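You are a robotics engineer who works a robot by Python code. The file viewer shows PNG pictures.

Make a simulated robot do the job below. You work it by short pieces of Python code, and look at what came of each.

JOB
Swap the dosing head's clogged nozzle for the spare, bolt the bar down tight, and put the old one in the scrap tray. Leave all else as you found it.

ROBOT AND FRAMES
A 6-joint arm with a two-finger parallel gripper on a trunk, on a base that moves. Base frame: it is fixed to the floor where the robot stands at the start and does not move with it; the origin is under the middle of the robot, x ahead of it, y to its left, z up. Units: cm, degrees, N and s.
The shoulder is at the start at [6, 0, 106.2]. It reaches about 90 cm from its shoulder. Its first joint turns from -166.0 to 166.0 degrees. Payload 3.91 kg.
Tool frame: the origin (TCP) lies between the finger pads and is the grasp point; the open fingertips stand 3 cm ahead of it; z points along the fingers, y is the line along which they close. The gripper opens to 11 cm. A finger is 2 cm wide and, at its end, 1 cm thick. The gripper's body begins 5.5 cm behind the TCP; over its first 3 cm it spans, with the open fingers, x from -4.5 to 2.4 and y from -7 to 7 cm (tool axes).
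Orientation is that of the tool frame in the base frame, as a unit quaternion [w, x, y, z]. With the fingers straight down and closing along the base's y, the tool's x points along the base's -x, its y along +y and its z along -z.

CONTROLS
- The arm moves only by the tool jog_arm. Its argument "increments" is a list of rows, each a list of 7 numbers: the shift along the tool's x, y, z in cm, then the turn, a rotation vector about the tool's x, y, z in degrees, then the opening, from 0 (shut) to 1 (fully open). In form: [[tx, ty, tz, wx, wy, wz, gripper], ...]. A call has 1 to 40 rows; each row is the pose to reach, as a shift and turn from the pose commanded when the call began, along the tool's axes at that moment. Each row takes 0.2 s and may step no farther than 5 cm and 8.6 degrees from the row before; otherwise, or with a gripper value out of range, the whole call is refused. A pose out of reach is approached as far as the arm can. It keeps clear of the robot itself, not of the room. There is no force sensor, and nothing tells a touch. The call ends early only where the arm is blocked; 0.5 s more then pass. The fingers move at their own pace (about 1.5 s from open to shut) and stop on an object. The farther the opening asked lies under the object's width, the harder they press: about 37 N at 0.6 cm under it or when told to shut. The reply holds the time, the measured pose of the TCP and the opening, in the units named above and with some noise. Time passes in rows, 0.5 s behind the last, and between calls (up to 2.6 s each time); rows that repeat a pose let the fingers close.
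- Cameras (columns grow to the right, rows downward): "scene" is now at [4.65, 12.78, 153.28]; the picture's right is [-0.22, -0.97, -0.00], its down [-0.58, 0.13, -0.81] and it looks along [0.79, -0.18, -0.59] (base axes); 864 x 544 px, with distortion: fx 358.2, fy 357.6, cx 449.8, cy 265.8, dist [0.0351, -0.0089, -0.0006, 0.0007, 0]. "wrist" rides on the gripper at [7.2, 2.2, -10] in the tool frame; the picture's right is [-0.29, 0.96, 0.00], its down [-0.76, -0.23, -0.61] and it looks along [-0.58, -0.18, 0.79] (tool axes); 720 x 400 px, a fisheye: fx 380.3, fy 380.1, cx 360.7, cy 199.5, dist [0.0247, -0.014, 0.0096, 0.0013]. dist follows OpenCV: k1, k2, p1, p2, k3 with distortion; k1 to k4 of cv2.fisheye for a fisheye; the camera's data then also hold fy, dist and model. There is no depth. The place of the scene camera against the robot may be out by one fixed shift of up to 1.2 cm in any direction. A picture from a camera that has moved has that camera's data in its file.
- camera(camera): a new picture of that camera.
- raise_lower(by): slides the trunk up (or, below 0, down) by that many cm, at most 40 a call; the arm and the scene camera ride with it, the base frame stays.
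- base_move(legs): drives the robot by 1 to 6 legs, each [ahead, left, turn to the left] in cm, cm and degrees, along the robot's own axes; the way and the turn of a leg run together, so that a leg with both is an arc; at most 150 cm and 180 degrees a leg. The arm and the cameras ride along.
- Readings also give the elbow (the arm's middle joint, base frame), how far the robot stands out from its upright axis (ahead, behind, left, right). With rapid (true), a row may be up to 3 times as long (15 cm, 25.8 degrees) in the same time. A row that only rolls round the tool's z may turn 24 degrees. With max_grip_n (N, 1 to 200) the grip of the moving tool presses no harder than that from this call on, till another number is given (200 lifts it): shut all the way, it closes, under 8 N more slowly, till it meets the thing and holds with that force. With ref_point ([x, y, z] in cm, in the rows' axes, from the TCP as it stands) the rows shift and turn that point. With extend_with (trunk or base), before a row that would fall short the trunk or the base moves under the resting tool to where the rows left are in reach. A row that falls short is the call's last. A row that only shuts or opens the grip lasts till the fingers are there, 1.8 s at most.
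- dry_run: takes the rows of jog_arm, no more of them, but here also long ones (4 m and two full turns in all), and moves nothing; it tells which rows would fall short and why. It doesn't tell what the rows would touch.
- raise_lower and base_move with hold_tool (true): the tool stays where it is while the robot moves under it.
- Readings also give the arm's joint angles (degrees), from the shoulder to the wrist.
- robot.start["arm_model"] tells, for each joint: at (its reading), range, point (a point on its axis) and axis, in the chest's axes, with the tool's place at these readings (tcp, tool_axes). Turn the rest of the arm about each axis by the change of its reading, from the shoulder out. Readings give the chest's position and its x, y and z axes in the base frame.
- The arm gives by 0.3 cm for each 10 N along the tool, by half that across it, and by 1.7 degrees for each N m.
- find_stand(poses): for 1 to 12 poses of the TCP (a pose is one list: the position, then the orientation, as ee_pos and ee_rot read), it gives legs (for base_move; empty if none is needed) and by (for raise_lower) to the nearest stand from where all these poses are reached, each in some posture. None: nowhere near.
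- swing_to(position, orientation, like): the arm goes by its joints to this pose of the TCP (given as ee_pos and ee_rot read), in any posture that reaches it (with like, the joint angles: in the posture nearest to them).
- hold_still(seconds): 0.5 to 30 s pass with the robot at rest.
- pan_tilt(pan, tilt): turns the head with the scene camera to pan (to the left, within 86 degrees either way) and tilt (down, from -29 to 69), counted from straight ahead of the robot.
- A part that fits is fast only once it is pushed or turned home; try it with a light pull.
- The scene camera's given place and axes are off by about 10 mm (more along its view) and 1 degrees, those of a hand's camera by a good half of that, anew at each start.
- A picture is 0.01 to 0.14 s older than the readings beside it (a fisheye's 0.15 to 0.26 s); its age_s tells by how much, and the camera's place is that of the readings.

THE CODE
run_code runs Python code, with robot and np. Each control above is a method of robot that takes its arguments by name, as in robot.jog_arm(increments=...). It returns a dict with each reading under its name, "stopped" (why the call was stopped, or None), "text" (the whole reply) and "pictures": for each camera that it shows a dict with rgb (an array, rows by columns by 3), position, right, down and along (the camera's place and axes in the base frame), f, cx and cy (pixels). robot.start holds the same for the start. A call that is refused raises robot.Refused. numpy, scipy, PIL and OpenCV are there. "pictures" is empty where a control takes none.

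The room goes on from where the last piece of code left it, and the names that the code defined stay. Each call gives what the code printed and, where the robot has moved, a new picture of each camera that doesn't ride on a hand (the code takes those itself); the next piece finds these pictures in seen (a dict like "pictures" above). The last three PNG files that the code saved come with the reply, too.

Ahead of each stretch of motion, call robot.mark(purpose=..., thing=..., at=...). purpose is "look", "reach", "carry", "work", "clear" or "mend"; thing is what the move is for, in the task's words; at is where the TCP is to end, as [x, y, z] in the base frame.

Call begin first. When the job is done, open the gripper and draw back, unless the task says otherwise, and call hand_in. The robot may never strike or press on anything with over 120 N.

Request:
begin()

```text
The code runs in /workdir/runs/start0.
clock: 0.0
ee_pos: [15.57, -39.45, 97.23]
ee_rot: [0.0, 0.0, 1.0, 0.0]
grip_width: 11.03
joint angles: [76.2, 28.8, 0.0, 96.3, 0.0, 54.8, -76.2]
elbow: [9.87, -14.7, 139.6]
trunk travel left (down, up): [-50.2, 8.8]
robot x, y, heading: [0.37, 0.12, 0.3]
stands out: [29.6, 29.6, 29.6, 46.5]
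chest position: [0.02, -0.08, 106.16]
chest axes: [[1.0, 0.0, 0.0001], [0.0, 1.0, 0.0005], [-0.0001, -0.0005, 1.0]]
head pan, tilt: [-12.9, 36.2]
at 0 s; pictures: scene
```

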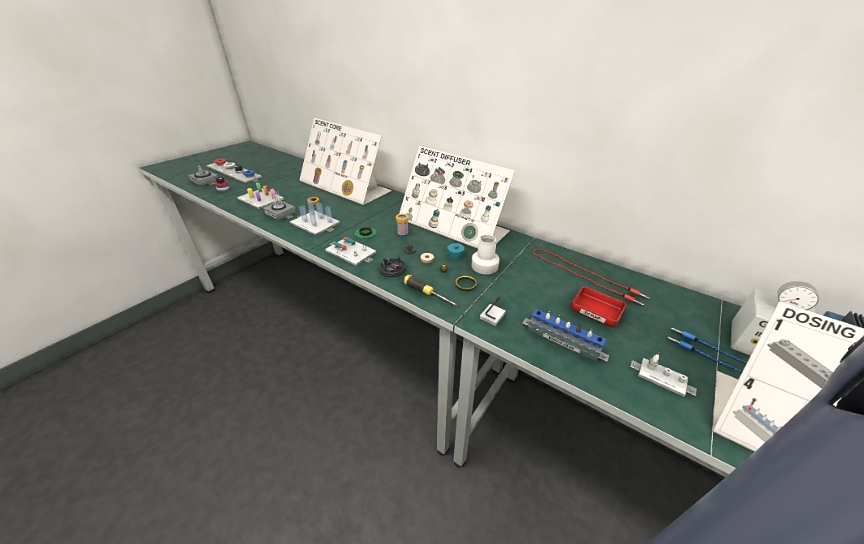

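```python
from PIL import Image
import cv2, json
s=robot.start
print({k:v for k,v in s.items() if k not in('pictures','text')})
print({k:v for k,v in s['pictures']['scene'].items() if k!='rgb'})
im=s['pictures']['scene']['rgb']
def crop(im,x0,y0,x1,y1,k,name):
    c=cv2.resize(im[y0:y1,x0:x1],None,fx=k,fy=k,interpolation=cv2.INTER_CUBIC)
    Image.fromarray(c).save(name)
crop(im,460,260,720,420,5,'a.png')
```

```text
{'stopped': None, 'clock': 0.0, 'ee_pos': [15.57, -39.45, 97.23], 'ee_rot': [0.0, 0.0, 1.0, 0.0], 'grip_width': 11.03, 'joint angles': [76.2, 28.8, 0.0, 96.3, 0.0, 54.8, -76.2], 'elbow': [9.87, -14.7, 139.6], 'trunk travel left (down, up)': [-50.2, 8.8], 'robot x, y, heading': [0.37, 0.12, 0.3], 'stands out': [29.6, 29.6, 29.6, 46.5], 'chest position': [0.02, -0.08, 106.16], 'chest axes': [[1.0, 0.0, 0.0001], [0.0, 1.0, 0.0005], [-0.0001, -0.0005, 1.0]], 'head pan, tilt': [-12.9, 36.2], 'arm_model': {'at': [76.18, 28.85, 0.0, 96.32, -0.01, 54.84, -76.19], 'range': [[-164.0, 164.0], [-84.0, 118.0], [0.0, 0.0], [2.0, 152.0], [-164.0, 164.0], [-115.0, 115.0], [-172.0, 172.0]], 'point': [[6.01, 0.04, -16.55], [6.01, 0.05, 0.02], [7.26, -5.06, 9.58], [9.57, -14.44, 33.35], [11.26, -21.3, 24.71], [15.72, -39.44, 11.56], [15.72, -39.45, 4.56]], 'axis': [[-0.0001, -0.0005, -1.0], [0.9711, 0.2388, -0.0002], [0.0, 0.0, 0.0], [0.9711, 0.2388, -0.0002], [0.1952, -0.7941, -0.5756], [0.9711, 0.2388, -0.0002], [-0.0002, -0.0004, -1.0]], 'slides': [False, False, False, False, False, False, False], 'tcp': [15.72, -39.45, -8.94], 'tool_axes': [[-1.0, -0.0001, 0.0002], [-0.0001, 1.0, -0.0004], [-0.0002, -0.0004, -1.0]]}}
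{'position': array([  4.65,  12.78, 153.28]), 'right': array([-2.227e-01, -9.749e-01, -5.000e-04]), 'down': array([-0.5753,  0.1318, -0.8072]), 'along': array([ 0.787 , -0.1795, -0.5902]), 'f': 358.2, 'cx': 449.8, 'cy': 265.8, 'fy': 357.6, 'dist': array([ 0.0351, -0.0089, -0.0006,  0.0007,  0.    ]), 'model': 'radial', 'age_s': 0.097}
at 0 s; pictures: a.png
```

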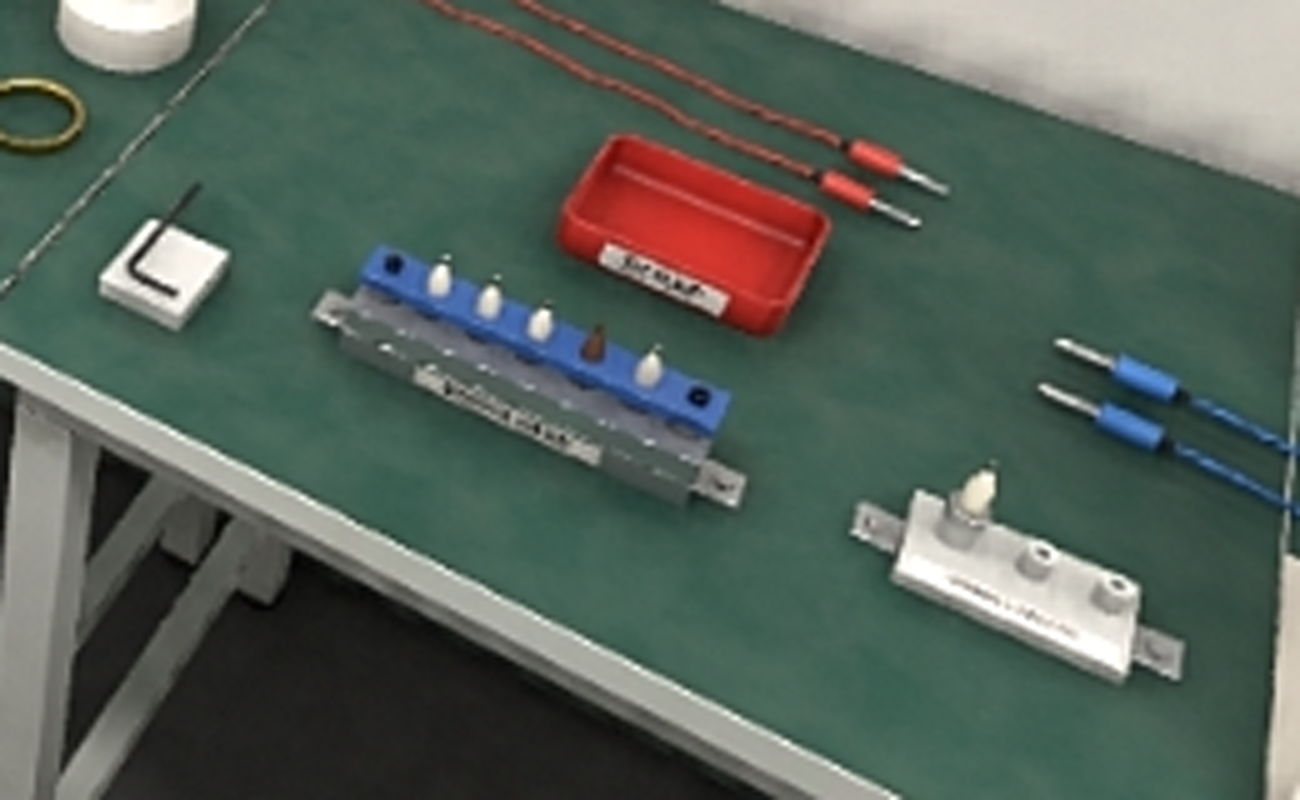

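```python
from scipy.spatial.transform import Rotation as Rot
def ray(p,u,v):
    K=np.array([[p['f'],0,p['cx']],[0,p.get('fy',p['f']),p['cy']],[0,0,1.]])
    pt=np.array([[[u,v]]],float)
    if p['model']=='radial':
        x=cv2.undistortPoints(pt,K,np.array(p['dist']))[0,0]
    else:
        x=cv2.fisheye.undistortPoints(pt,K,np.array(p['dist'][:4]))[0,0]
    d=x[0]*np.array(p['right'])+x[1]*np.array(p['down'])+np.array(p['along'])
    return np.array(p['position']),d/np.linalg.norm(d)
def onz(p,u,v,z):
    o,d=ray(p,u,v); return o+d*(z-o[2])/d[2]
def proj(p,P):
    P=np.atleast_2d(np.array(P,float))-np.array(p['position'])
    c=np.stack([P@p['right'],P@p['down'],P@p['along']],1)
    K=np.array([[p['f'],0,p['cx']],[0,p.get('fy',p['f']),p['cy']],[0,0,1.]])
    if p['model']=='radial':
        r=cv2.projectPoints(c,np.zeros(3),np.zeros(3),K,np.array(p['dist']))[0]
    else:
        r=cv2.fisheye.projectPoints(c[:,None,:],np.zeros(3),np.zeros(3),K,np.array(p['dist'][:4]))[0]
    return r.reshape(-1,2)
def tri(obs):
    A=np.zeros((3,3));b=np.zeros(3);rs=[]
    for p,u,v in obs:
        o,d=ray(p,u,v);M=np.eye(3)-np.outer(d,d);A+=M;b+=M@o;rs.append((o,d))
    X=np.linalg.solve(A,b)
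    return X,[np.linalg.norm(np.cross(X-o,d)) for o,d in rs]
S0=s['pictures']['scene']
for z in (70,75,80,85,90):
    print(z,[onz(S0,u,v,z).round(1) for u,v in [(458,327),(711,452),(566,340),(492,315),(665,380),(600,310),(770,420)]])
print([onz(S0,u,v,0).round(1) for u,v in [(444,452),(461,465),(209,291)]])
robot.mark(purpose='look',thing='dosing head card',at=s['ee_pos'])
r=robot.pan_tilt(pan=-50,tilt=42)
print(r['text'])
w=robot.camera(camera='wrist')['pictures']['wrist']
Image.fromarray(w['rgb']).save('w.png')
```

```text
70 [array([82.8, -7.7, 70. ]), array([ 32.5, -54.3,  70. ]), array([ 70.3, -38.6,  70. ]), array([ 85.6, -20. ,  70. ]), array([ 51.4, -57.7,  70. ]), array([ 80., -56.,  70.]), array([ 36.1, -74.3,  70. ])]
75 [array([78.1, -6.5, 75. ]), array([ 30.8, -50.3,  75. ]), array([ 66.3, -35.5,  75. ]), array([ 80.8, -18. ,  75. ]), array([ 48.6, -53.5,  75. ]), array([ 75.4, -51.8,  75. ]), array([ 34.2, -69.1,  75. ])]
80 [array([73.4, -5.3, 80. ]), array([ 29.1, -46.3,  80. ]), array([ 62.4, -32.4,  80. ]), array([ 75.9, -16.1,  80. ]), array([ 45.8, -49.2,  80. ]), array([ 70.9, -47.7,  80. ]), array([ 32.3, -63.9,  80. ])]
85 [array([68.7, -4. , 85. ]), array([ 27.5, -42.2,  85. ]), array([ 58.4, -29.3,  85. ]), array([ 71. , -14.1,  85. ]), array([ 43., -45.,  85.]), array([ 66.4, -43.6,  85. ]), array([ 30.4, -58.6,  85. ])]
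90 [array([64. , -2.8, 90. ]), array([ 25.8, -38.2,  90. ]), array([ 54.5, -26.2,  90. ]), array([ 66.2, -12.1,  90. ]), array([ 40.1, -40.8,  90. ]), array([ 61.9, -39.5,  90. ]), array([ 28.5, -53.4,  90. ])]
[array([79.7, -1.8,  0. ]), array([73.1, -7.5,  0. ]), array([216.9, 125.9,   0. ])]
clock: 1.4
ee_pos: [15.57, -39.45, 97.23]
ee_rot: [0.0, 0.0, 1.0, 0.0]
grip_width: 11.03
joint angles: [76.2, 28.8, 0.0, 96.3, 0.0, 54.8, -76.2]
elbow: [9.87, -14.7, 139.6]
trunk travel left (down, up): [-50.2, 8.8]
robot x, y, heading: [0.37, 0.12, 0.3]
stands out: [29.6, 29.6, 29.6, 46.5]
chest position: [0.02, -0.08, 106.16]
chest axes: [[1.0, 0.0, 0.0001], [0.0, 1.0, 0.0005], [-0.0001, -0.0005, 1.0]]
head pan, tilt: [-50.0, 42.0]
at 1 s; pictures: scene, w.png
```

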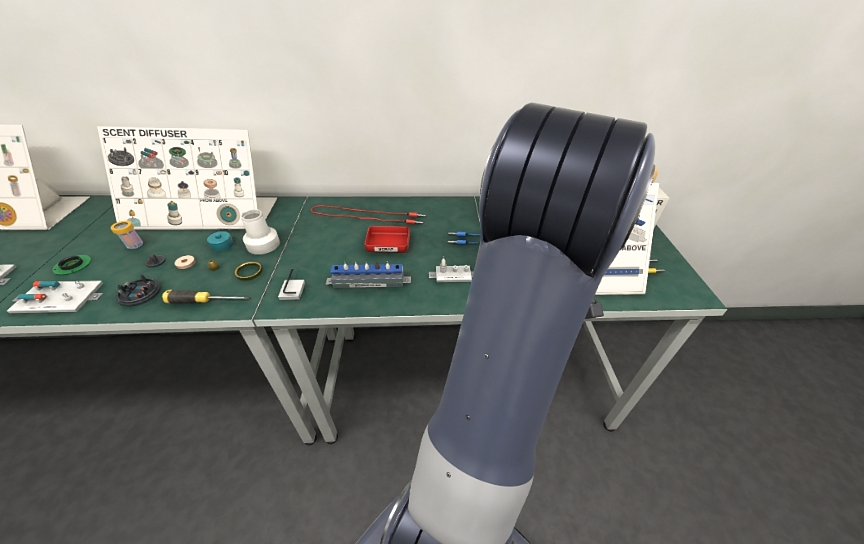

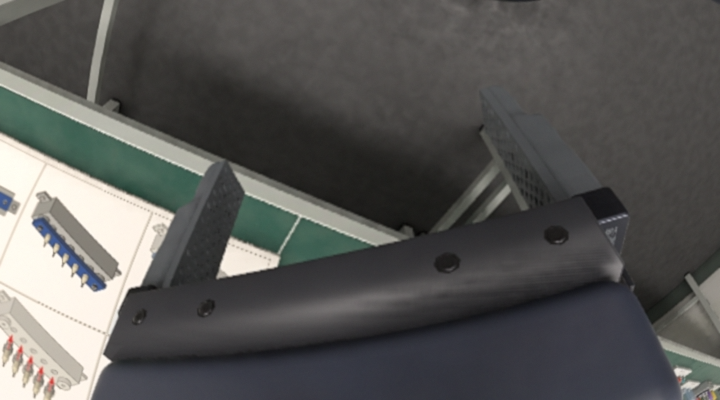

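```python
S1=seen['scene']
print({k:v for k,v in S1.items() if k!='rgb'})
print({k:v for k,v in w.items() if k!='rgb'})
crop(S0['rgb'],660,270,864,500,5,'a.png')
crop(w['rgb'],0,100,360,400,3,'b.png')
print(tri([(S0,711,452),(w,299,217)]))
for z in (78,80,82):
    print(z,[onz(S1,u,v,z).round(1) for u,v in [(20,326),(254,320),(450,316),(726,310),(307,197),(368,275),(291,290),(452,275),(387,238),(645,294)]])
print([onz(S1,u,v,0).round(1) for u,v in [(309,441),(330,440),(610,428)]])
```

```text
{'position': array([  0.66,   7.27, 152.18]), 'right': array([-7.661e-01, -6.427e-01, -4.000e-04]), 'down': array([-0.4303,  0.5133, -0.7426]), 'along': array([ 0.4775, -0.5687, -0.6697]), 'f': 358.2, 'cx': 449.8, 'cy': 265.8, 'fy': 357.6, 'dist': array([ 0.0351, -0.0089, -0.0006,  0.0007,  0.    ]), 'model': 'radial', 'age_s': 0.09}
{'position': array([  8.57, -37.36, 107.19]), 'right': array([2.901e-01, 9.570e-01, 5.000e-04]), 'down': array([ 0.7601, -0.2308,  0.6074]), 'along': array([ 0.5814, -0.1758, -0.7944]), 'f': 380.3, 'cx': 360.7, 'cy': 199.5, 'fy': 380.1, 'dist': array([ 0.0247, -0.014 ,  0.0096,  0.0013]), 'model': 'fisheye', 'age_s': 0.23}
(array([ 31.25429534, -50.80051436,  75.52017912]), [np.float64(0.8579706653497837), np.float64(0.8579706653497736)])
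78 [array([122.6,  32.1,  78. ]), array([79.3, -6.3, 78. ]), array([ 40.6, -40.4,  78. ]), array([-14.4, -89.6,  78. ]), array([122. , -50.7,  78. ]), array([ 69.7, -36.8,  78. ]), array([ 81.7, -18.6,  78. ]), array([ 50.4, -53. ,  78. ]), array([ 78.9, -52.8,  78. ]), array([  3.8, -81.9,  78. ])]
80 [array([119.3,  31.5,  80. ]), array([77.2, -6. , 80. ]), array([ 39.5, -39.1,  80. ]), array([-14. , -86.9,  80. ]), array([118.8, -49.1,  80. ]), array([ 67.9, -35.6,  80. ]), array([ 79.5, -17.9,  80. ]), array([ 49. , -51.4,  80. ]), array([ 76.7, -51.2,  80. ]), array([  3.7, -79.5,  80. ])]
82 [array([116. ,  30.8,  82. ]), array([75. , -5.6, 82. ]), array([ 38.4, -37.8,  82. ]), array([-13.6, -84.3,  82. ]), array([115.5, -47.5,  82. ]), array([ 66. , -34.4,  82. ]), array([ 77.3, -17.2,  82. ]), array([ 47.7, -49.7,  82. ]), array([ 74.6, -49.6,  82. ]), array([  3.6, -77.1,  82. ])]
[array([84.5, -3.1,  0. ]), array([78.2, -8.7,  0. ]), array([ -7.5, -87.2,   0. ])]
at 1 s; pictures: a.png, b.png
```

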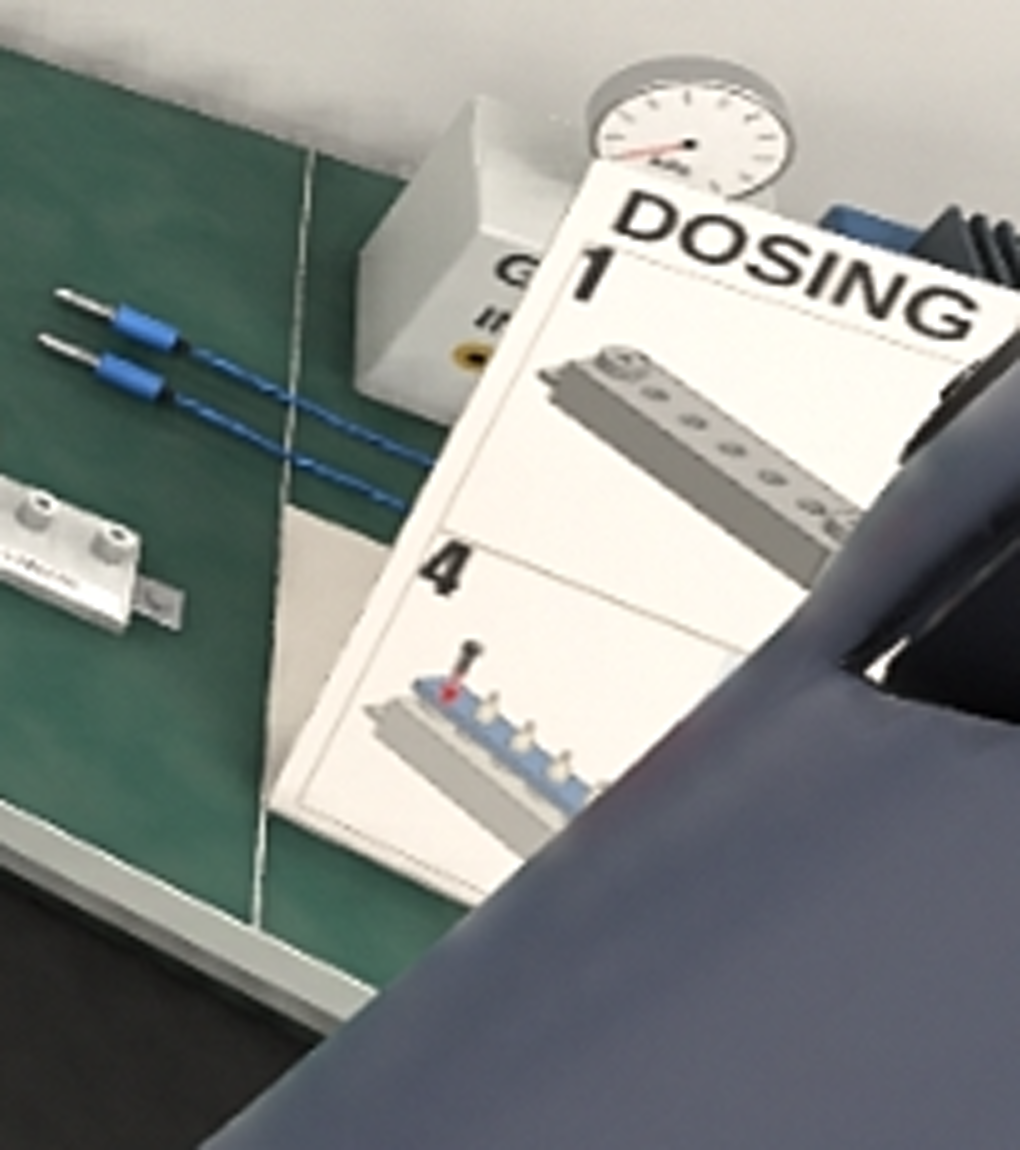

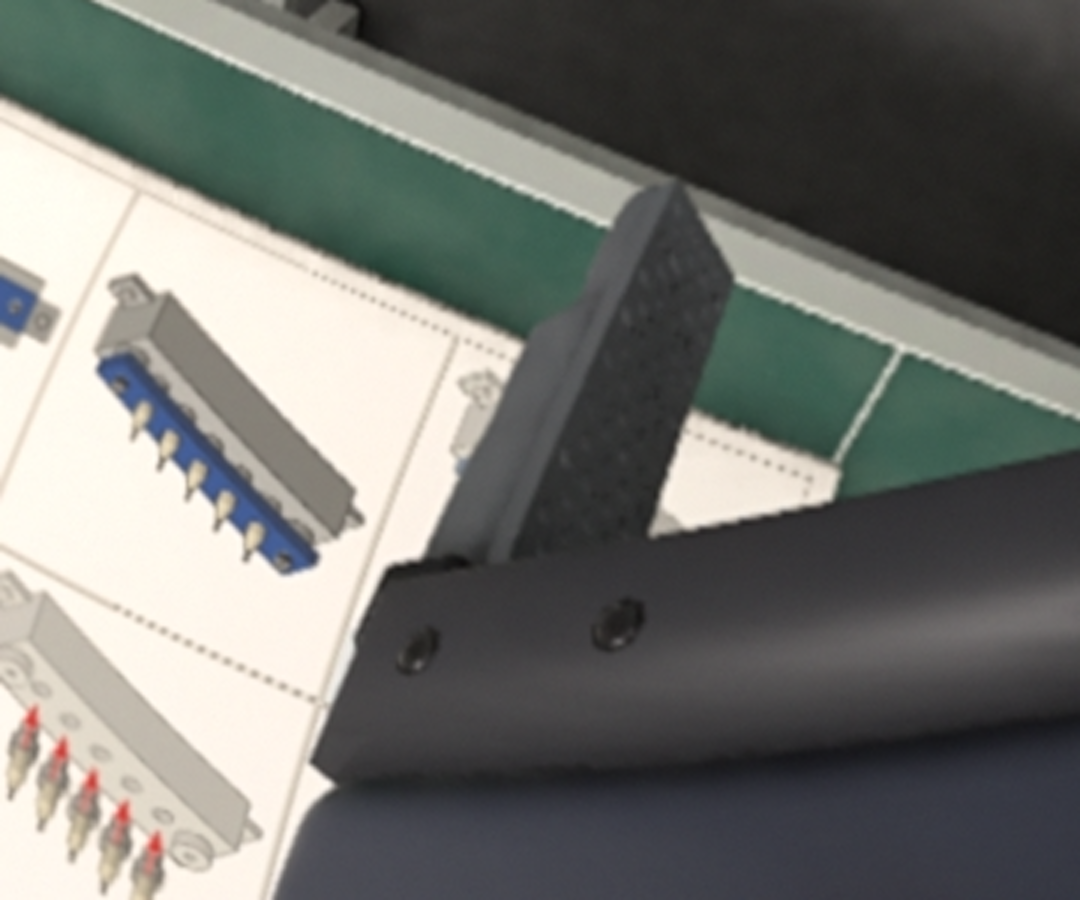

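```python
robot.mark(purpose='reach',thing='dosing head',at=[10.7,-41.0,97.2])
r=robot.base_move(legs=[[28.0,8.0,-48.3]])
print(r['text'])
r=robot.pan_tilt(pan=-15,tilt=48)
print(r['text'])
```

```text
clock: 4.1
ee_pos: [8.94, -42.02, 97.22]
ee_rot: [0.0, 0.408, 0.913, 0.001]
grip_width: 11.03
joint angles: [76.2, 28.9, 0.0, 96.3, 0.0, 54.8, -76.2]
elbow: [23.72, -20.71, 139.21]
trunk travel left (down, up): [-50.2, 8.8]
robot x, y, heading: [28.09, -4.37, -48.2]
stands out: [29.6, 29.6, 29.6, 46.6]
chest position: [28.01, -4.1, 106.28]
chest axes: [[0.6663, -0.7457, 0.0003], [0.7457, 0.6663, 0.0005], [-0.0006, -0.0001, 1.0]]
head pan, tilt: [-50.0, 42.0]
clock: 5.5
ee_pos: [8.99, -42.04, 97.22]
ee_rot: [0.0, 0.408, 0.913, 0.001]
grip_width: 11.03
joint angles: [76.2, 28.9, 0.0, 96.3, 0.0, 54.8, -76.2]
elbow: [23.72, -20.71, 139.21]
trunk travel left (down, up): [-50.2, 8.8]
robot x, y, heading: [28.09, -4.36, -48.2]
stands out: [29.6, 29.6, 29.6, 46.5]
chest position: [28.03, -4.1, 106.28]
chest axes: [[0.6668, -0.7453, 0.0001], [0.7453, 0.6668, 0.0005], [-0.0004, -0.0003, 1.0]]
head pan, tilt: [-15.0, 48.0]
at 5 s; pictures: scene
```

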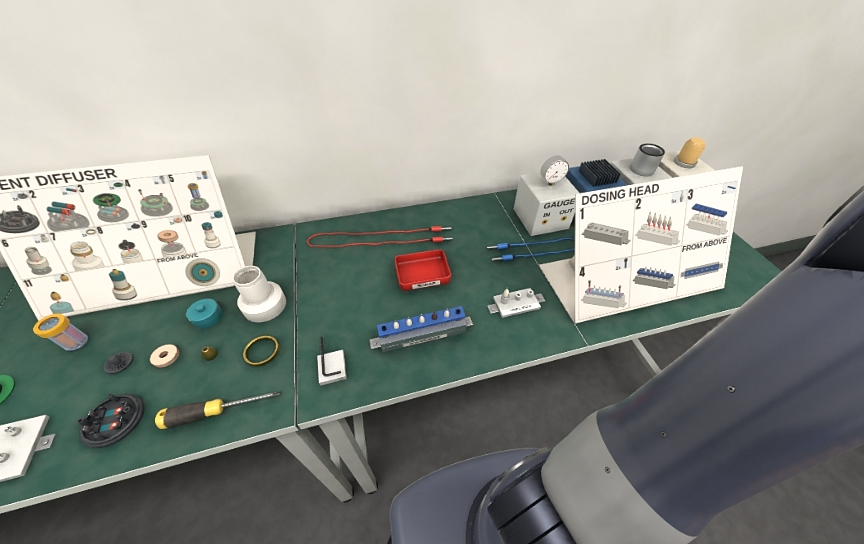

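```python
def stack(cam,n=8):
    ps=[robot.camera(camera=cam)['pictures'][cam] for _ in range(n)]
    p=dict(ps[-1]); p['rgb']=np.mean([q['rgb'].astype(float) for q in ps],0).round().astype(np.uint8)
    for k in('position','right','down','along'):
        p[k]=np.mean([q[k] for q in ps],0)
    return p
S2=stack('scene')
print({k:v for k,v in S2.items() if k!='rgb'})
crop(S2['rgb'],565,160,755,330,7,'a.png')
crop(S2['rgb'],305,290,485,395,8,'b.png')
crop(S2['rgb'],385,240,555,330,8,'c.png')
```

```text
{'position': array([ 39.74,   2.01, 151.14]), 'right': array([-8.924e-01, -4.512e-01, -5.000e-04]), 'down': array([-0.3349,  0.6631, -0.6694]), 'along': array([ 0.3024, -0.5972, -0.7429]), 'f': 358.2, 'cx': 449.8, 'cy': 265.8, 'fy': 357.6, 'dist': array([ 0.0351, -0.0089, -0.0006,  0.0007,  0.    ]), 'model': 'radial', 'age_s': 0.096}
at 5 s; pictures: a.png, b.png, c.png
```

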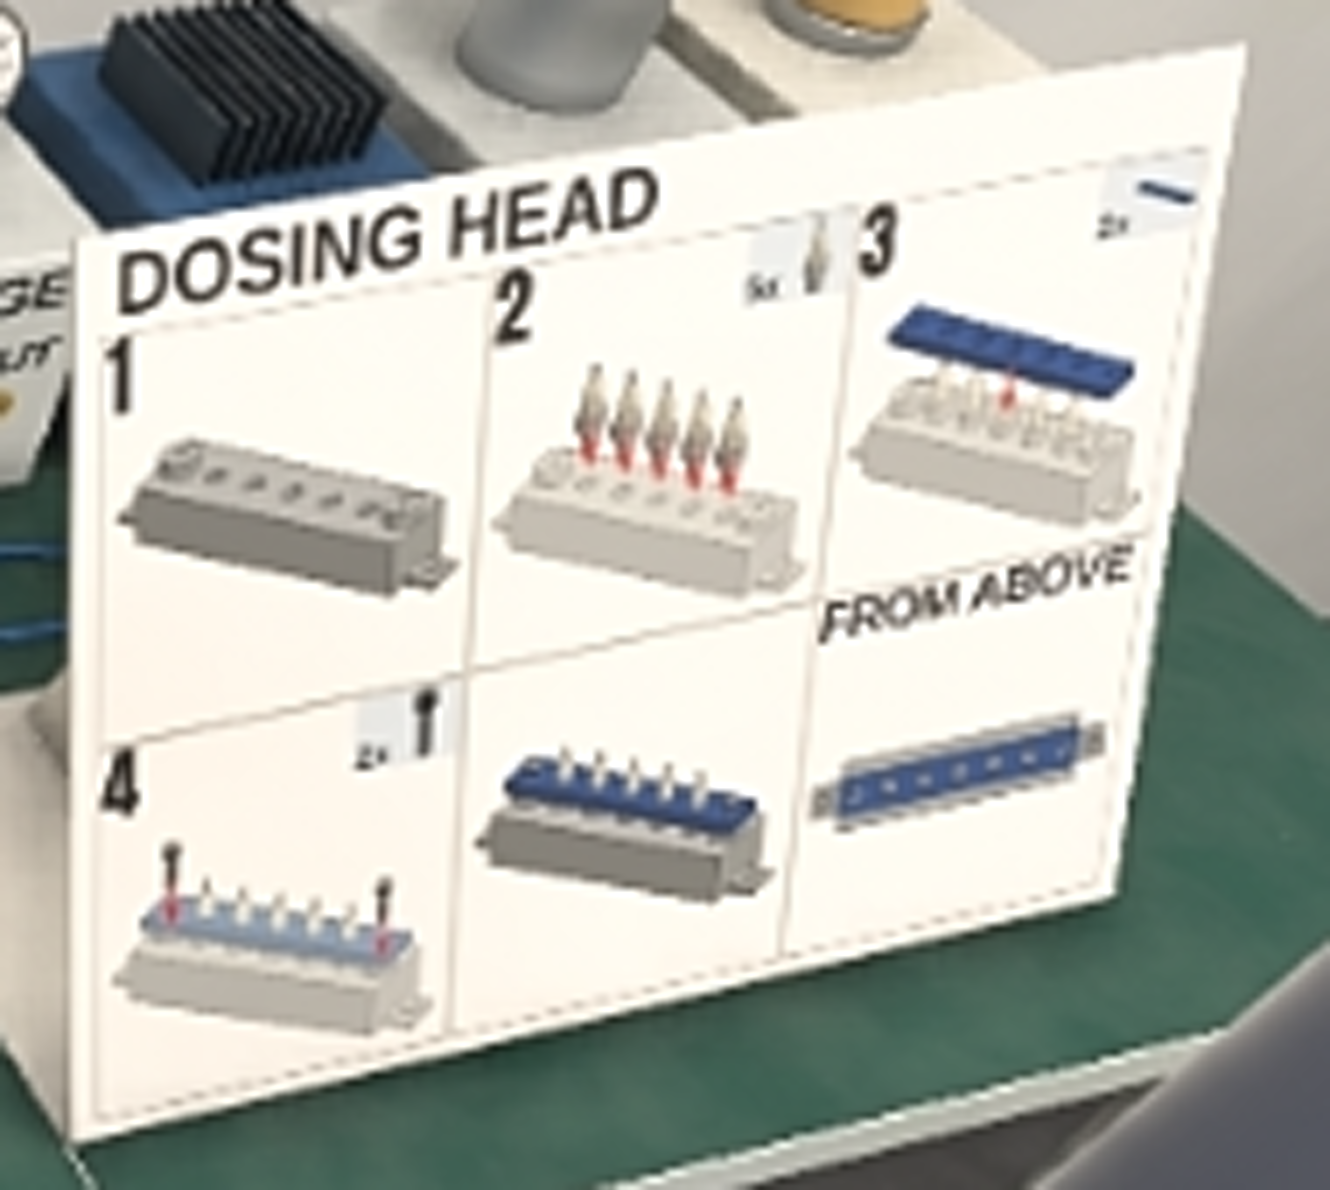

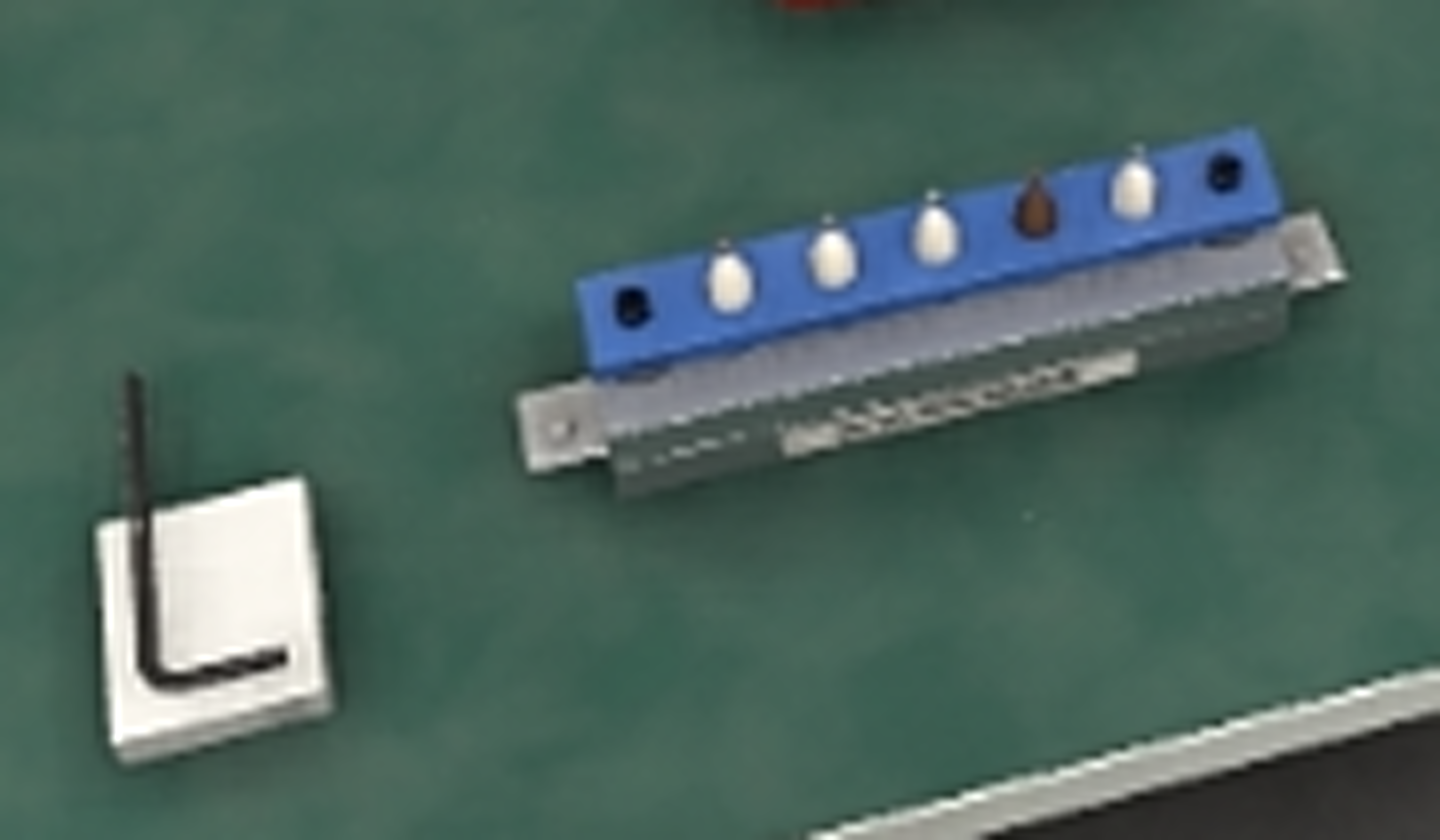

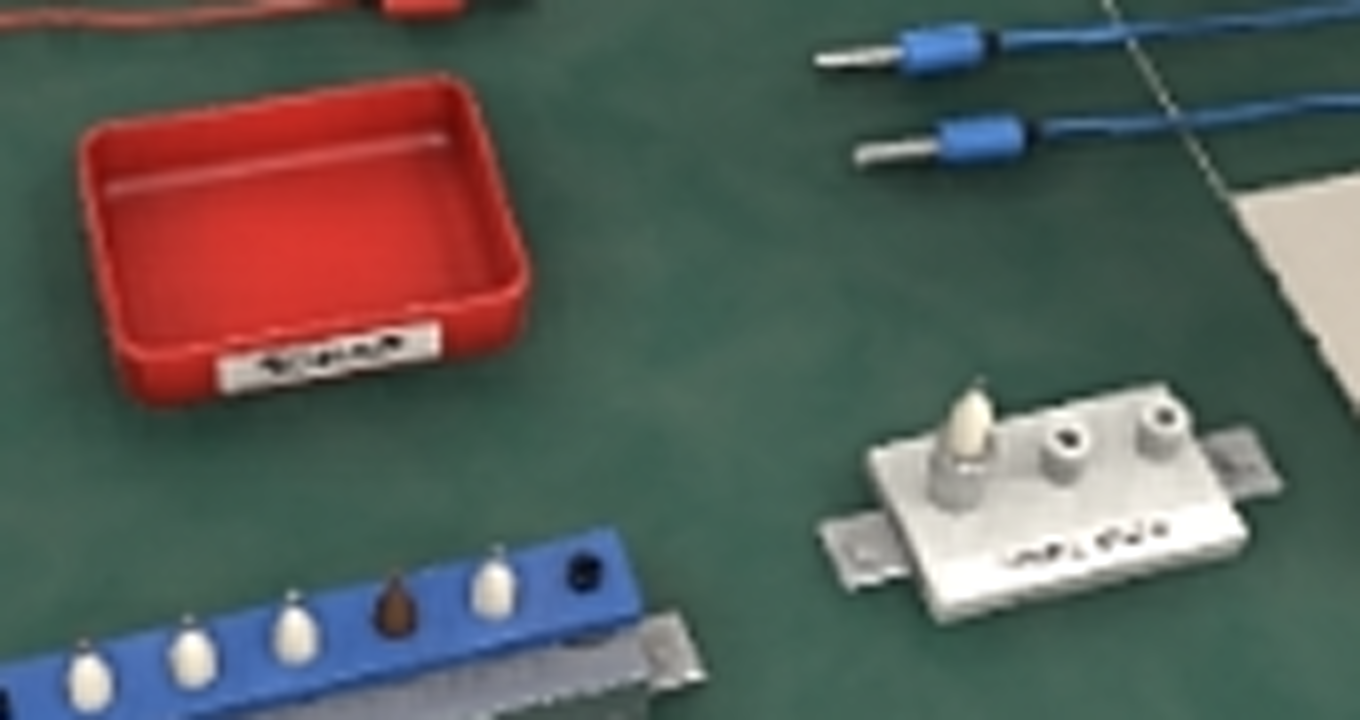

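```python
TH=np.radians(-48.2)
RW=Rot.from_euler('z',TH).as_matrix()   # W -> base
def toW(P): return np.array(P)@RW
def toB(P): return np.array(P)@RW.T
def camW(p):
    q=dict(p)
    for k in('position','right','down','along'): q[k]=toW(p[k])
    return q
A0,A1,A2=camW(S0),camW(S1),camW(S2)
def c0(x,y): return (460+(x+.5)/5-.5,260+(y+.5)/5-.5)
def cb(x,y): return (305+(x+.5)/8-.5,290+(y+.5)/8-.5)
def cc(x,y): return (385+(x+.5)/8-.5,240+(y+.5)/8-.5)
pts={'keytip':(c0(199,186),cb(132,374)),'keybend':(c0(130,272),cb(155,680)),'keyshort':(c0(177,294),cb(288,657)),
'blkFL':(c0(100,280),cb(115,740)),'blkFR':(c0(180,311),cb(330,690)),'blkBR':(c0(229,254),cb(303,478)),'blkBL':(c0(150,220),cb(97,524)),
'scrL':(c0(394,262),cb(632,302)),'scrR':(c0(699,395),cb(1225,168)),'n1tip':(c0(447,258),cb(724,245)),'n5tip':(c0(659,348),cb(1138,151)),
'barFL':(c0(361,274),cb(594,368)),'barBR':(c0(730,393),cb(1253,128)),'tabL':(c0(330,310),cb(563,428)),'tabR':(c0(722,484),cb(1305,252)),
'sparetip':(c0(993,466),cc(980,382)),'post1':(c0(1043,553),cc(1069,438)),'post2':(c0(1119,585),cc(1165,416)),
'trayFL':(c0(562,215),cc(135,357)),'trayBR':(c0(829,222),cc(455,77)),'seam':((711,452),(586,346))}
for k,(a,b) in pts.items():
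    X,e=tri([(A0,*a),(A2,*b)]);print(k,X.round(1),np.round(e,2))
print(toW([28.03,-4.1,106.28]))
```

```text
keytip [76.4 49.8 75.3] [0.73 0.73]
keybend [66.1 49.2 75.8] [0.56 0.56]
keyshort [65.3 45.5 76.7] [0.59 0.59]
blkFL [64.7 50.4 75.5] [0.63 0.63]
blkFR [63.7 44.4 77.2] [0.63 0.63]
blkBR [71.3 45.  75.7] [0.67 0.67]
blkBL [71.8 50.9 75. ] [0.65 0.65]
scrL [71.3 34.7 80.8] [0.7 0.7]
scrR [71.  17.2 81.1] [0.78 0.78]
n1tip [71.2 31.8 82.8] [0.64 0.64]
n5tip [71.  19.8 83.1] [0.71 0.71]
barFL [69.9 36.  80.2] [0.67 0.67]
barBR [72.4 15.9 80.9] [0.76 0.76]
tabL [70.9 37.6 75.5] [0.88 0.88]
tabR [70.8 14.7 76. ] [0.81 0.81]
sparetip [73.9  3.9 82.1] [0.79 0.79]
post1 [74.   0.2 77.8] [0.83 0.83]
post2 [74.1 -3.1 77.7] [0.8 0.8]
trayFL [84.6 28.7 78.1] [1.04 1.04]
trayBR [95.3 15.2 76.9] [1.11 1.11]
seam [ 57.7 -10.6  75.7] [0.27 0.27]
[ 21.73935674  18.16290914 106.28      ]
at 5 s; pictures: none, as the robot has not moved
```

```python
import time
t=time.time()
for i in range(5):
    r=robot.camera(camera='wrist')
    p=r['pictures']['wrist']
    print({k:v for k,v in r.items() if k not in('pictures','text')} if i==0 else '', p['position'],p['right'],p['along'])
print(r['text'],time.time()-t)
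```

```text
{'stopped': None, 'taken': ''} [  5.86 -35.11 107.03] [0.9062 0.4228 0.002 ] [ 0.2587 -0.5508 -0.7935]
 [  5.86 -35.11 107.03] [0.9062 0.4228 0.002 ] [ 0.2587 -0.5508 -0.7935]
 [  5.86 -35.11 107.03] [0.9062 0.4228 0.002 ] [ 0.2587 -0.5508 -0.7935]
 [  5.86 -35.11 107.03] [0.9062 0.4228 0.002 ] [ 0.2587 -0.5508 -0.7935]
 [  5.86 -35.11 107.03] [0.9062 0.4228 0.002 ] [ 0.2587 -0.5508 -0.7935]
taken 3.3695738315582275
at 5 s; pictures: none, as the robot has not moved
```

```python
from scipy.optimize import least_squares
from scipy.spatial.transform import Slerp
AM=s['arm_model']
JI=[0,1,3,4,5,6]
Q0=np.array(AM['at']); PT=np.array(AM['point']); AX=np.array(AM['axis']); LIM=np.array(AM['range'])
def fk_chest(q,elb=False):
    p=np.array(AM['tcp'],float);R=np.array(AM['tool_axes']).T.copy()
    for j in JI[::-1]:
        Rj=Rot.from_rotvec(AX[j]/np.linalg.norm(AX[j])*np.radians(q[j]-Q0[j])).as_matrix()
        p=PT[j]+Rj@(p-PT[j]);R=Rj@R
    return p,R
def q2R(q): return Rot.from_quat([q[1],q[2],q[3],q[0]]).as_matrix()
def R2q(R): x=Rot.from_matrix(R).as_quat(); return [x[3],x[0],x[1],x[2]]
LAST={}
def upd(r):
    if 'ee_pos' in r:
        LAST.update(r); LAST['p']=toW(r['ee_pos']); LAST['R']=RW.T@q2R(r['ee_rot']); LAST['q']=np.array(r['joint angles'])
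        LAST['cp']=toW(r['chest position']); LAST['cR']=RW.T@np.array(r['chest axes']).T
    return r
upd(robot.hold_still(seconds=0.5))
def fk(q,dz=0):
    p,R=fk_chest(q); return LAST['cp']+[0,0,dz]+LAST['cR']@p, LAST['cR']@R
def ik(p,R,q0,dz=0):
    def f(x):
        q=np.zeros(7);q[JI]=x;pp,RR=fk(q,dz)
        return np.r_[pp-p,20*Rot.from_matrix(RR@R.T).as_rotvec()]
    o=least_squares(f,np.array(q0)[JI]);q=np.zeros(7);q[JI]=o.x
    return q,np.linalg.norm(o.fun)
print(fk(LAST['q']),LAST['p'],LAST['R'])
def Rz(a): return Rot.from_euler('z',a,degrees=True).as_matrix()
def Ry(a): return Rot.from_euler('y',a,degrees=True).as_matrix()
def Rx(a): return Rot.from_euler('x',a,degrees=True).as_matrix()
DOWN=np.diag([-1.,1,-1])
for P in ([71,49,85],[71,35,88],[71,17,88],[74,3,85],[90,22,85]):
    for yaw in (0,):
        q,e=ik(np.array(P),Rz(yaw)@DOWN,[0,30,0,90,0,55,0]);print(P,q.round(0),round(e,3))
print(LAST['text'])
```

```text
(array([ 37.46709812, -21.30282977,  97.29532895]), array([[-1.00004718e+00, -1.41585256e-04,  2.32927343e-05],
       [-1.41687545e-04,  1.00004736e+00, -3.73281804e-05],
       [-8.02000873e-05, -3.54527700e-05, -1.00000023e+00]])) [ 37.33193793 -21.31919581  97.22      ] [[-9.99999394e-01 -7.37973606e-04 -8.17320891e-04]
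 [-7.39464507e-04  9.99998061e-01  1.82533465e-03]
 [ 8.15972257e-04  1.82593792e-03 -9.99998000e-01]]
[71, 49, 85] [-35.  57.   0.  72.  -0.  51.  35.] 0.0
[71, 35, 88] [-21.  46.   0.  88.  -0.  47.  21.] 0.0
[71, 17, 88] [ 2. 43.  0. 94. -0. 43. -2.] 0.0
[74, 3, 85] [ 18.  52.   0.  83.  -0.  46. -18.] 0.0
[90, 22, 85] [-3. 69.  0. 45. -0. 66.  3.] 0.0
clock: 6.0
ee_pos: [8.99, -42.04, 97.22]
ee_rot: [0.0, 0.408, 0.913, 0.001]
grip_width: 11.03
joint angles: [76.2, 28.9, 0.0, 96.3, 0.0, 54.8, -76.2]
elbow: [23.72, -20.71, 139.21]
trunk travel left (down, up): [-50.2, 8.8]
robot x, y, heading: [28.09, -4.37, -48.2]
stands out: [29.6, 29.6, 29.6, 46.5]
chest position: [28.03, -4.1, 106.28]
chest axes: [[0.6668, -0.7453, 0.0001], [0.7453, 0.6668, 0.0005], [-0.0004, -0.0003, 1.0]]
head pan, tilt: [-15.0, 48.0]
at 6 s; pictures: scene
```

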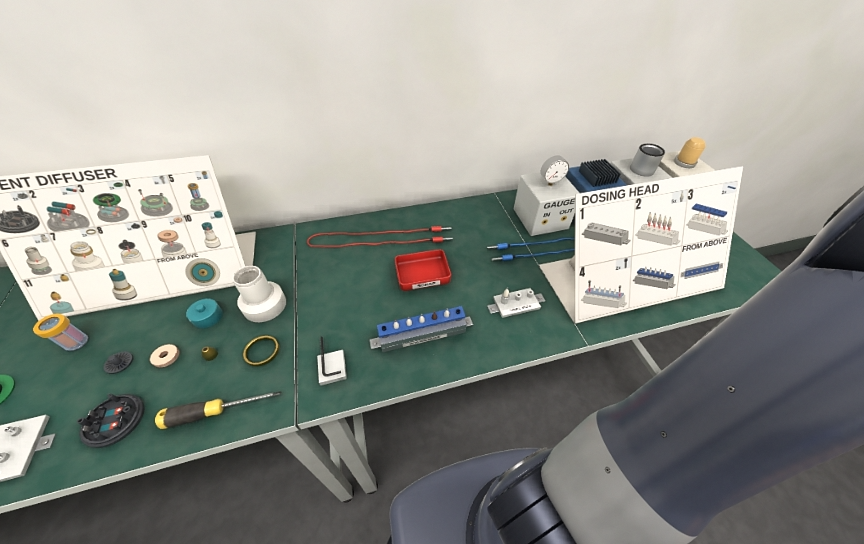

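```python
CMD={'p':LAST['p'].copy(),'R':DOWN.copy(),'g':1.0}
def rows_from(poses):
    p0,R0=CMD['p'],CMD['R'];out=[];prev=np.zeros(3)
    for p,R,g in poses:
        rv=Rot.from_matrix(R0.T@R).as_rotvec()
        n=np.linalg.norm(rv)
        if n>1e-6:
            c=[rv,rv*(1-2*np.pi/n)]
            rv=min(c,key=lambda v:np.linalg.norm(v-prev))
        prev=rv
        out.append([*map(float,R0.T@(p-p0)),*map(float,np.degrees(rv)),float(np.clip(g,0,1))])
    return out
def plan(wps,v=4.0,w=7.5,blend=0.0,ease=True,start=None):
    """wps: (p,R,g); polyline with rounded corners, eased ends"""
    st=start or (CMD['p'],CMD['R'],CMD['g'])
    P=[np.array(st[0],float)];Rs=[st[1]];G=[st[2]];V=[];
    for wp in wps:
        p,R,g=wp[:3]
        P.append(np.array(P[-1] if p is None else p,float));Rs.append(Rs[-1] if R is None else R);G.append(G[-1] if g is None else g);V.append(wp[3] if len(wp)>3 else v)
    T=[0]
    for i in range(len(P)-1):
        a=np.degrees(Rot.from_matrix(Rs[i].T@Rs[i+1]).magnitude())
        T.append(T[-1]+max(np.linalg.norm(P[i+1]-P[i])/V[i],a/w,1e-3))
    T=np.array(T);sl=Slerp(T,Rot.from_matrix(np.array(Rs)));P=np.array(P)
    tot=T[-1]
    if ease:
        ra=min(2.0,tot);N=int(np.ceil(tot+ra));u=np.linspace(0,1,2001)
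        fr=ra/(tot+ra);vel=np.clip(np.minimum(u,1-u)/fr,0,1);cum=np.cumsum(vel);cum=(cum-cum[0])/(cum[-1]-cum[0])
        ts=np.interp(np.arange(1,N+1)/N,u,cum)*tot
    else:
        N=int(np.ceil(tot-1e-9));ts=np.arange(1,N+1)/N*tot
    out=[]
    for t in ts:
        t=min(t,tot);b=min(blend,t,tot-t)
        tt=t+np.linspace(-b,b,9)
        p=np.array([np.interp(tt,T,P[:,k]).mean() for k in range(3)])
        out.append((p,sl(t).as_matrix(),float(np.interp(t,T,G))))
    return out
def dry(poses):
    return robot.dry_run(increments=rows_from(poses))['text']
def send(poses,show=True,**kw):
    for i in range(0,len(poses),40):
        ch=poses[i:i+40]
        r=upd(robot.jog_arm(increments=rows_from(ch),**kw))
        if r['stopped']:
            print('STOPPED',r['text']);CMD.update(p=LAST['p'].copy(),R=LAST['R'].copy(),g=ch[-1][2]);return r
        CMD.update(p=np.array(ch[-1][0]),R=ch[-1][1],g=ch[-1][2])
    if show: stat()
    return r
def stat():
    print('t',LAST['clock'],'p',LAST['p'].round(2),'dp',(LAST['p']-CMD['p']).round(2),'dR',np.degrees(Rot.from_matrix(LAST['R']@CMD['R'].T).as_rotvec()).round(2),'grip',LAST['grip_width'],'q',LAST['q'])
def mark(purpose,thing,p): robot.mark(purpose=purpose,thing=thing,at=[float(x) for x in toB(p).round(1)])
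PICS={}
def snap(name,n=6,save=True,k=2):
    p=camW(stack('wrist',n));p['tp']=LAST['p'].copy();p['tR']=LAST['R'].copy();p['cp']=CMD['p'].copy();p['cR']=CMD['R'].copy();p['q']=LAST['q'].copy();p['grip']=LAST['grip_width']
    PICS[name]=p
    if save: crop(p['rgb'],0,0,720,400,k,name+'.png')
    return p
ps=plan([([50,-2,95],Rz(-15)@DOWN,1),([73.5,3.5,89.5],Rz(-25)@DOWN,1)],blend=2)
print(len(ps),dry(ps))
mark('look','spare nozzle and bolt stands, on the way to the hex key',ps[-1][0])
send(ps)
snap('w1');
```

```text
14 every row is in reach
t 9.8 p [73.66  3.65 89.48] dp [ 0.16  0.15 -0.02] dR [-0.22 -0.05  0.13] grip 11.03 q [17.7 45.9  0.  83.5 -0.1 50.5  7.3]
at 10 s; pictures: scene, w1.png
```

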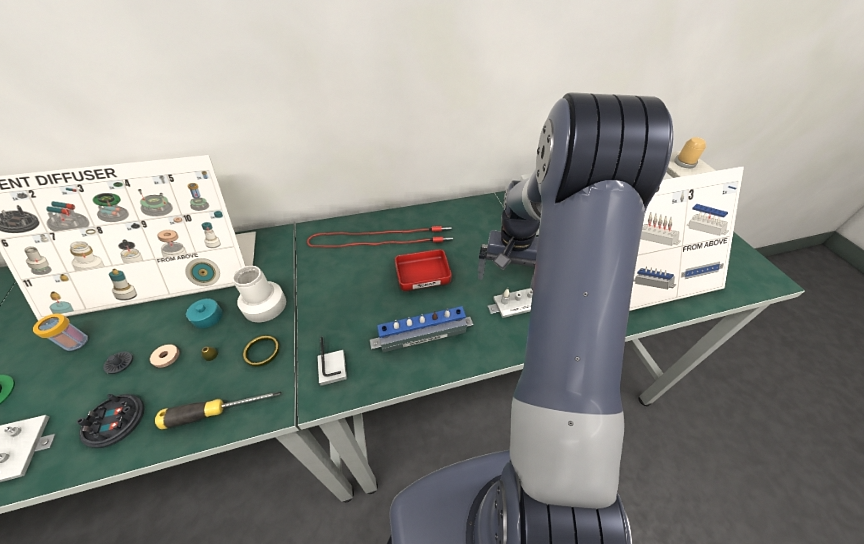

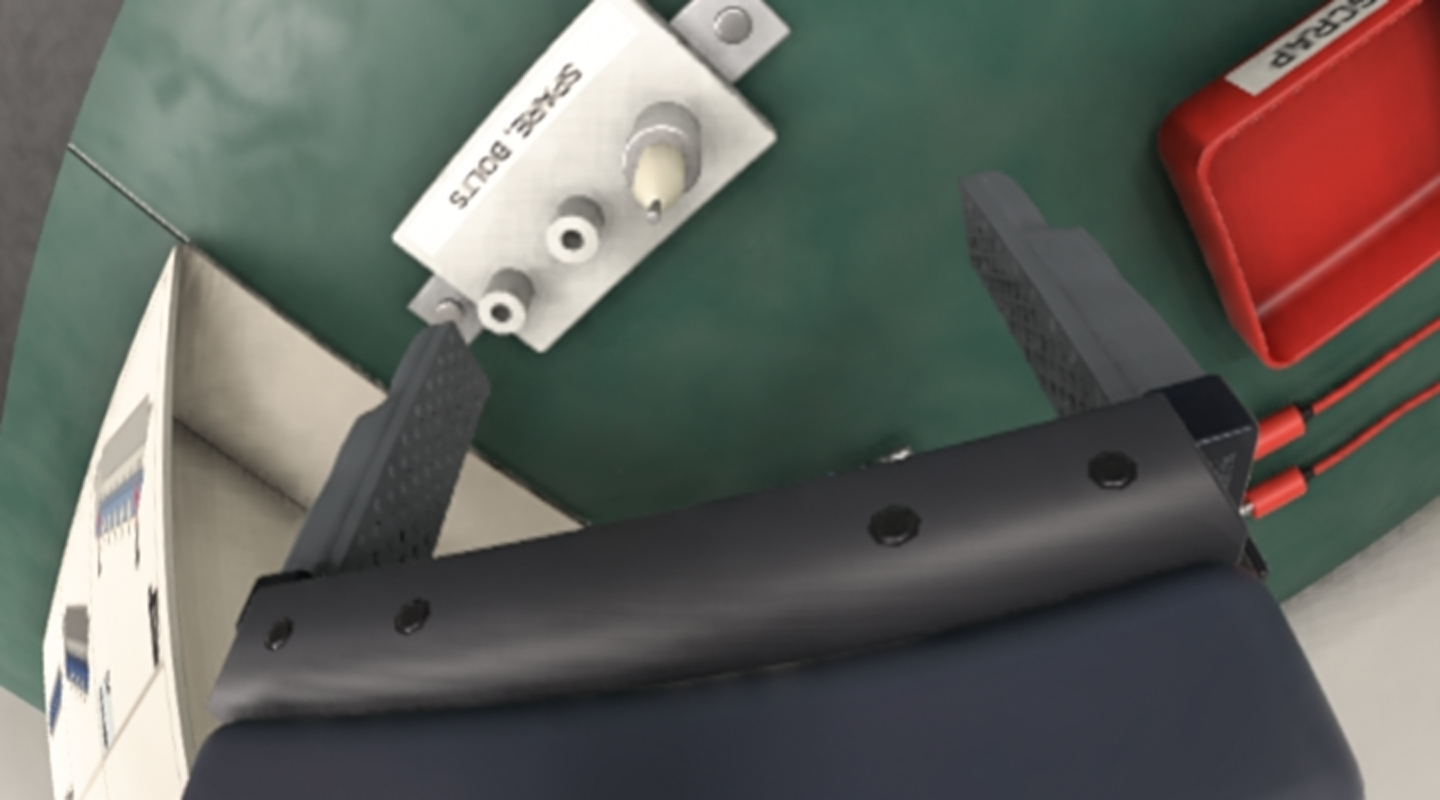

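```python
ps=plan([([72.5,15.5,88.5],Rz(0)@DOWN,1)])
mark('look','right bolt, on the way to the hex key',ps[-1][0])
send(ps); snap('w2');
```

```text
STOPPED clock: 12.1
ee_pos: [56.07, -46.98, 89.1]
ee_rot: [-0.01, 0.45, 0.893, -0.025]
grip_width: 11.03
joint angles: [8.2, 43.3, 0.0, 89.9, -4.2, 46.5, -0.3]
elbow: [44.59, -27.41, 134.55]
joints allow a turn about the tool's z of: [170.0, -170.0]
trunk travel left (down, up): [-50.3, 8.7]
robot x, y, heading: [27.81, -3.69, -48.5]
stands out: [55.8, 29.6, 29.6, 29.6]
chest position: [28.07, -4.08, 106.2]
chest axes: [[0.6638, -0.7479, -0.0007], [0.7479, 0.6638, 0.0001], [0.0004, -0.0006, 1.0]]
head pan, tilt: [-15.0, 48.0]
stopped in row 6: the arm was blocked; the commanded pose is now the measured one
at 12 s; pictures: scene, w2.png
```

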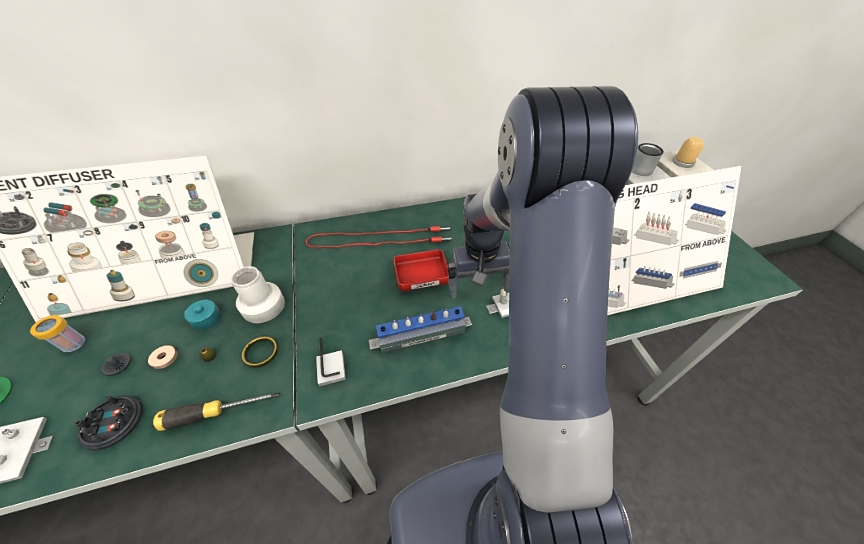

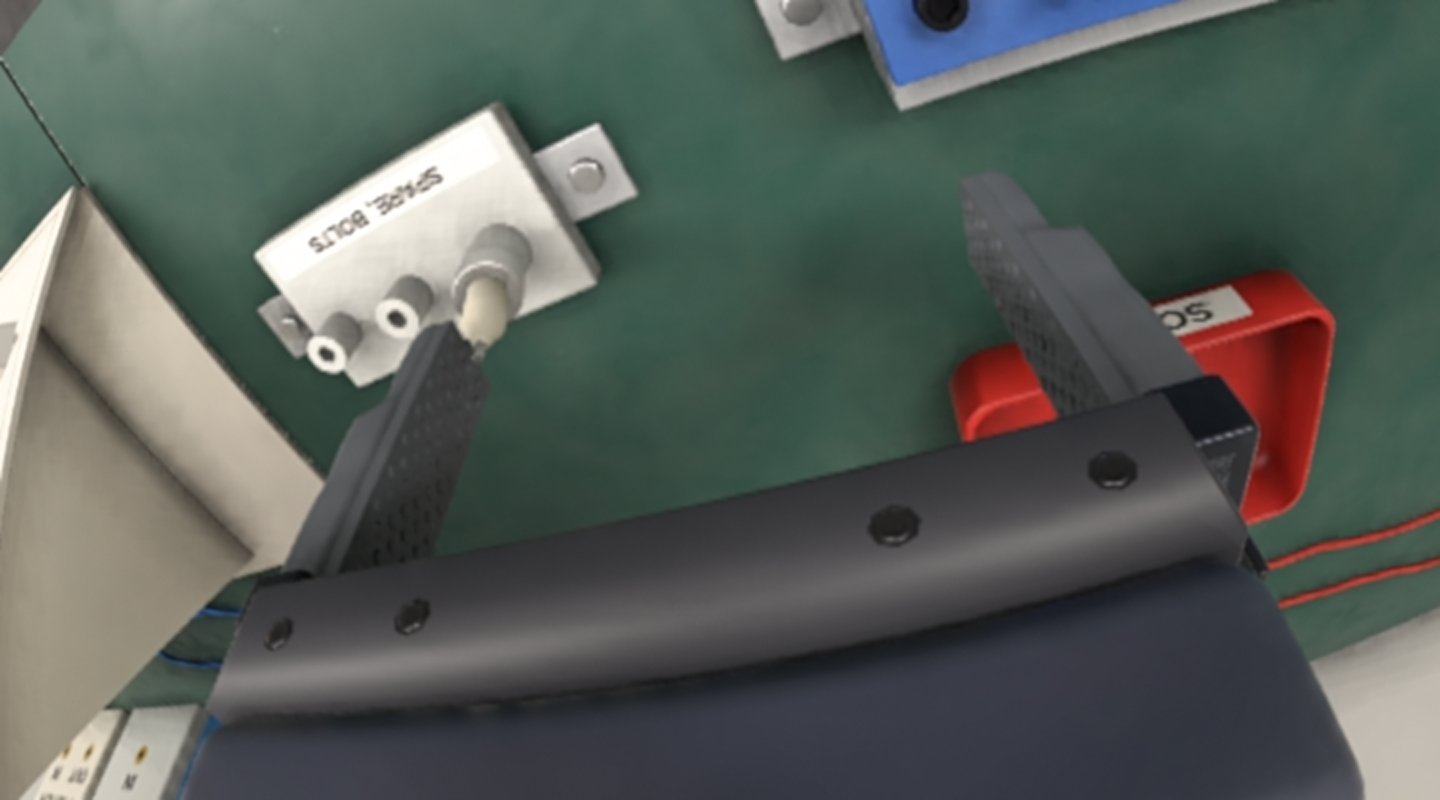

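```python
w1,w2=PICS['w1'],PICS['w2']
def h(x,y,k=2): return ((x+.5)/k-.5,(y+.5)/k-.5)
for k,(a,b) in {'post1':((573,240),(397,317)),'post2':((501,313),(327,355)),'tabbolt':((732,24),(587,175)),'cornerFR':((393,237),(255,257)),'cornerBL':((777,135),(599,268)),'tabcorner':((790,31),(638,192)),'tip':((653,215),(478,358)),'cardcorner':((180,243),(77,186))}.items():
    X,e=tri([(w1,*h(*a)),(w2,*h(*b))]);print(k,X.round(2),np.round(e,2))
stat()
print(LAST['p']+LAST['R']@[0,-5.5,3],LAST['R'].round(3))
crop(w2['rgb'],190,100,310,220,8,'a.png')
crop(w1['rgb'],270,30,390,150,8,'b.png')
```

```text
post1 [71.78  0.29 81.84] [0.04 0.04]
post2 [71.86 -2.68 82.11] [0.08 0.08]
tabbolt [70.68  6.82 80.05] [0.07 0.07]
cornerFR [68.25 -3.71 81.11] [0.07 0.07]
cornerBL [73.81  5.56 79.3 ] [0.05 0.05]
tabcorner [71.83  7.76 79.6 ] [0.05 0.05]
tip [72.32  3.49 84.47] [0.42 0.42]
cardcorner [62.64 -9.74 80.53] [0.05 0.05]
t 12.1 p [72.39 10.49 89.1 ] dp [0. 0. 0.] dR [0. 0. 0.] grip 11.03 q [ 8.2 43.3  0.  89.9 -4.2 46.5 -0.3]
[71.88704     4.85505993 86.39922332] [[-0.996  0.092 -0.   ]
 [ 0.092  0.994 -0.054]
 [-0.005 -0.054 -0.999]]
at 12 s; pictures: a.png, b.png
```

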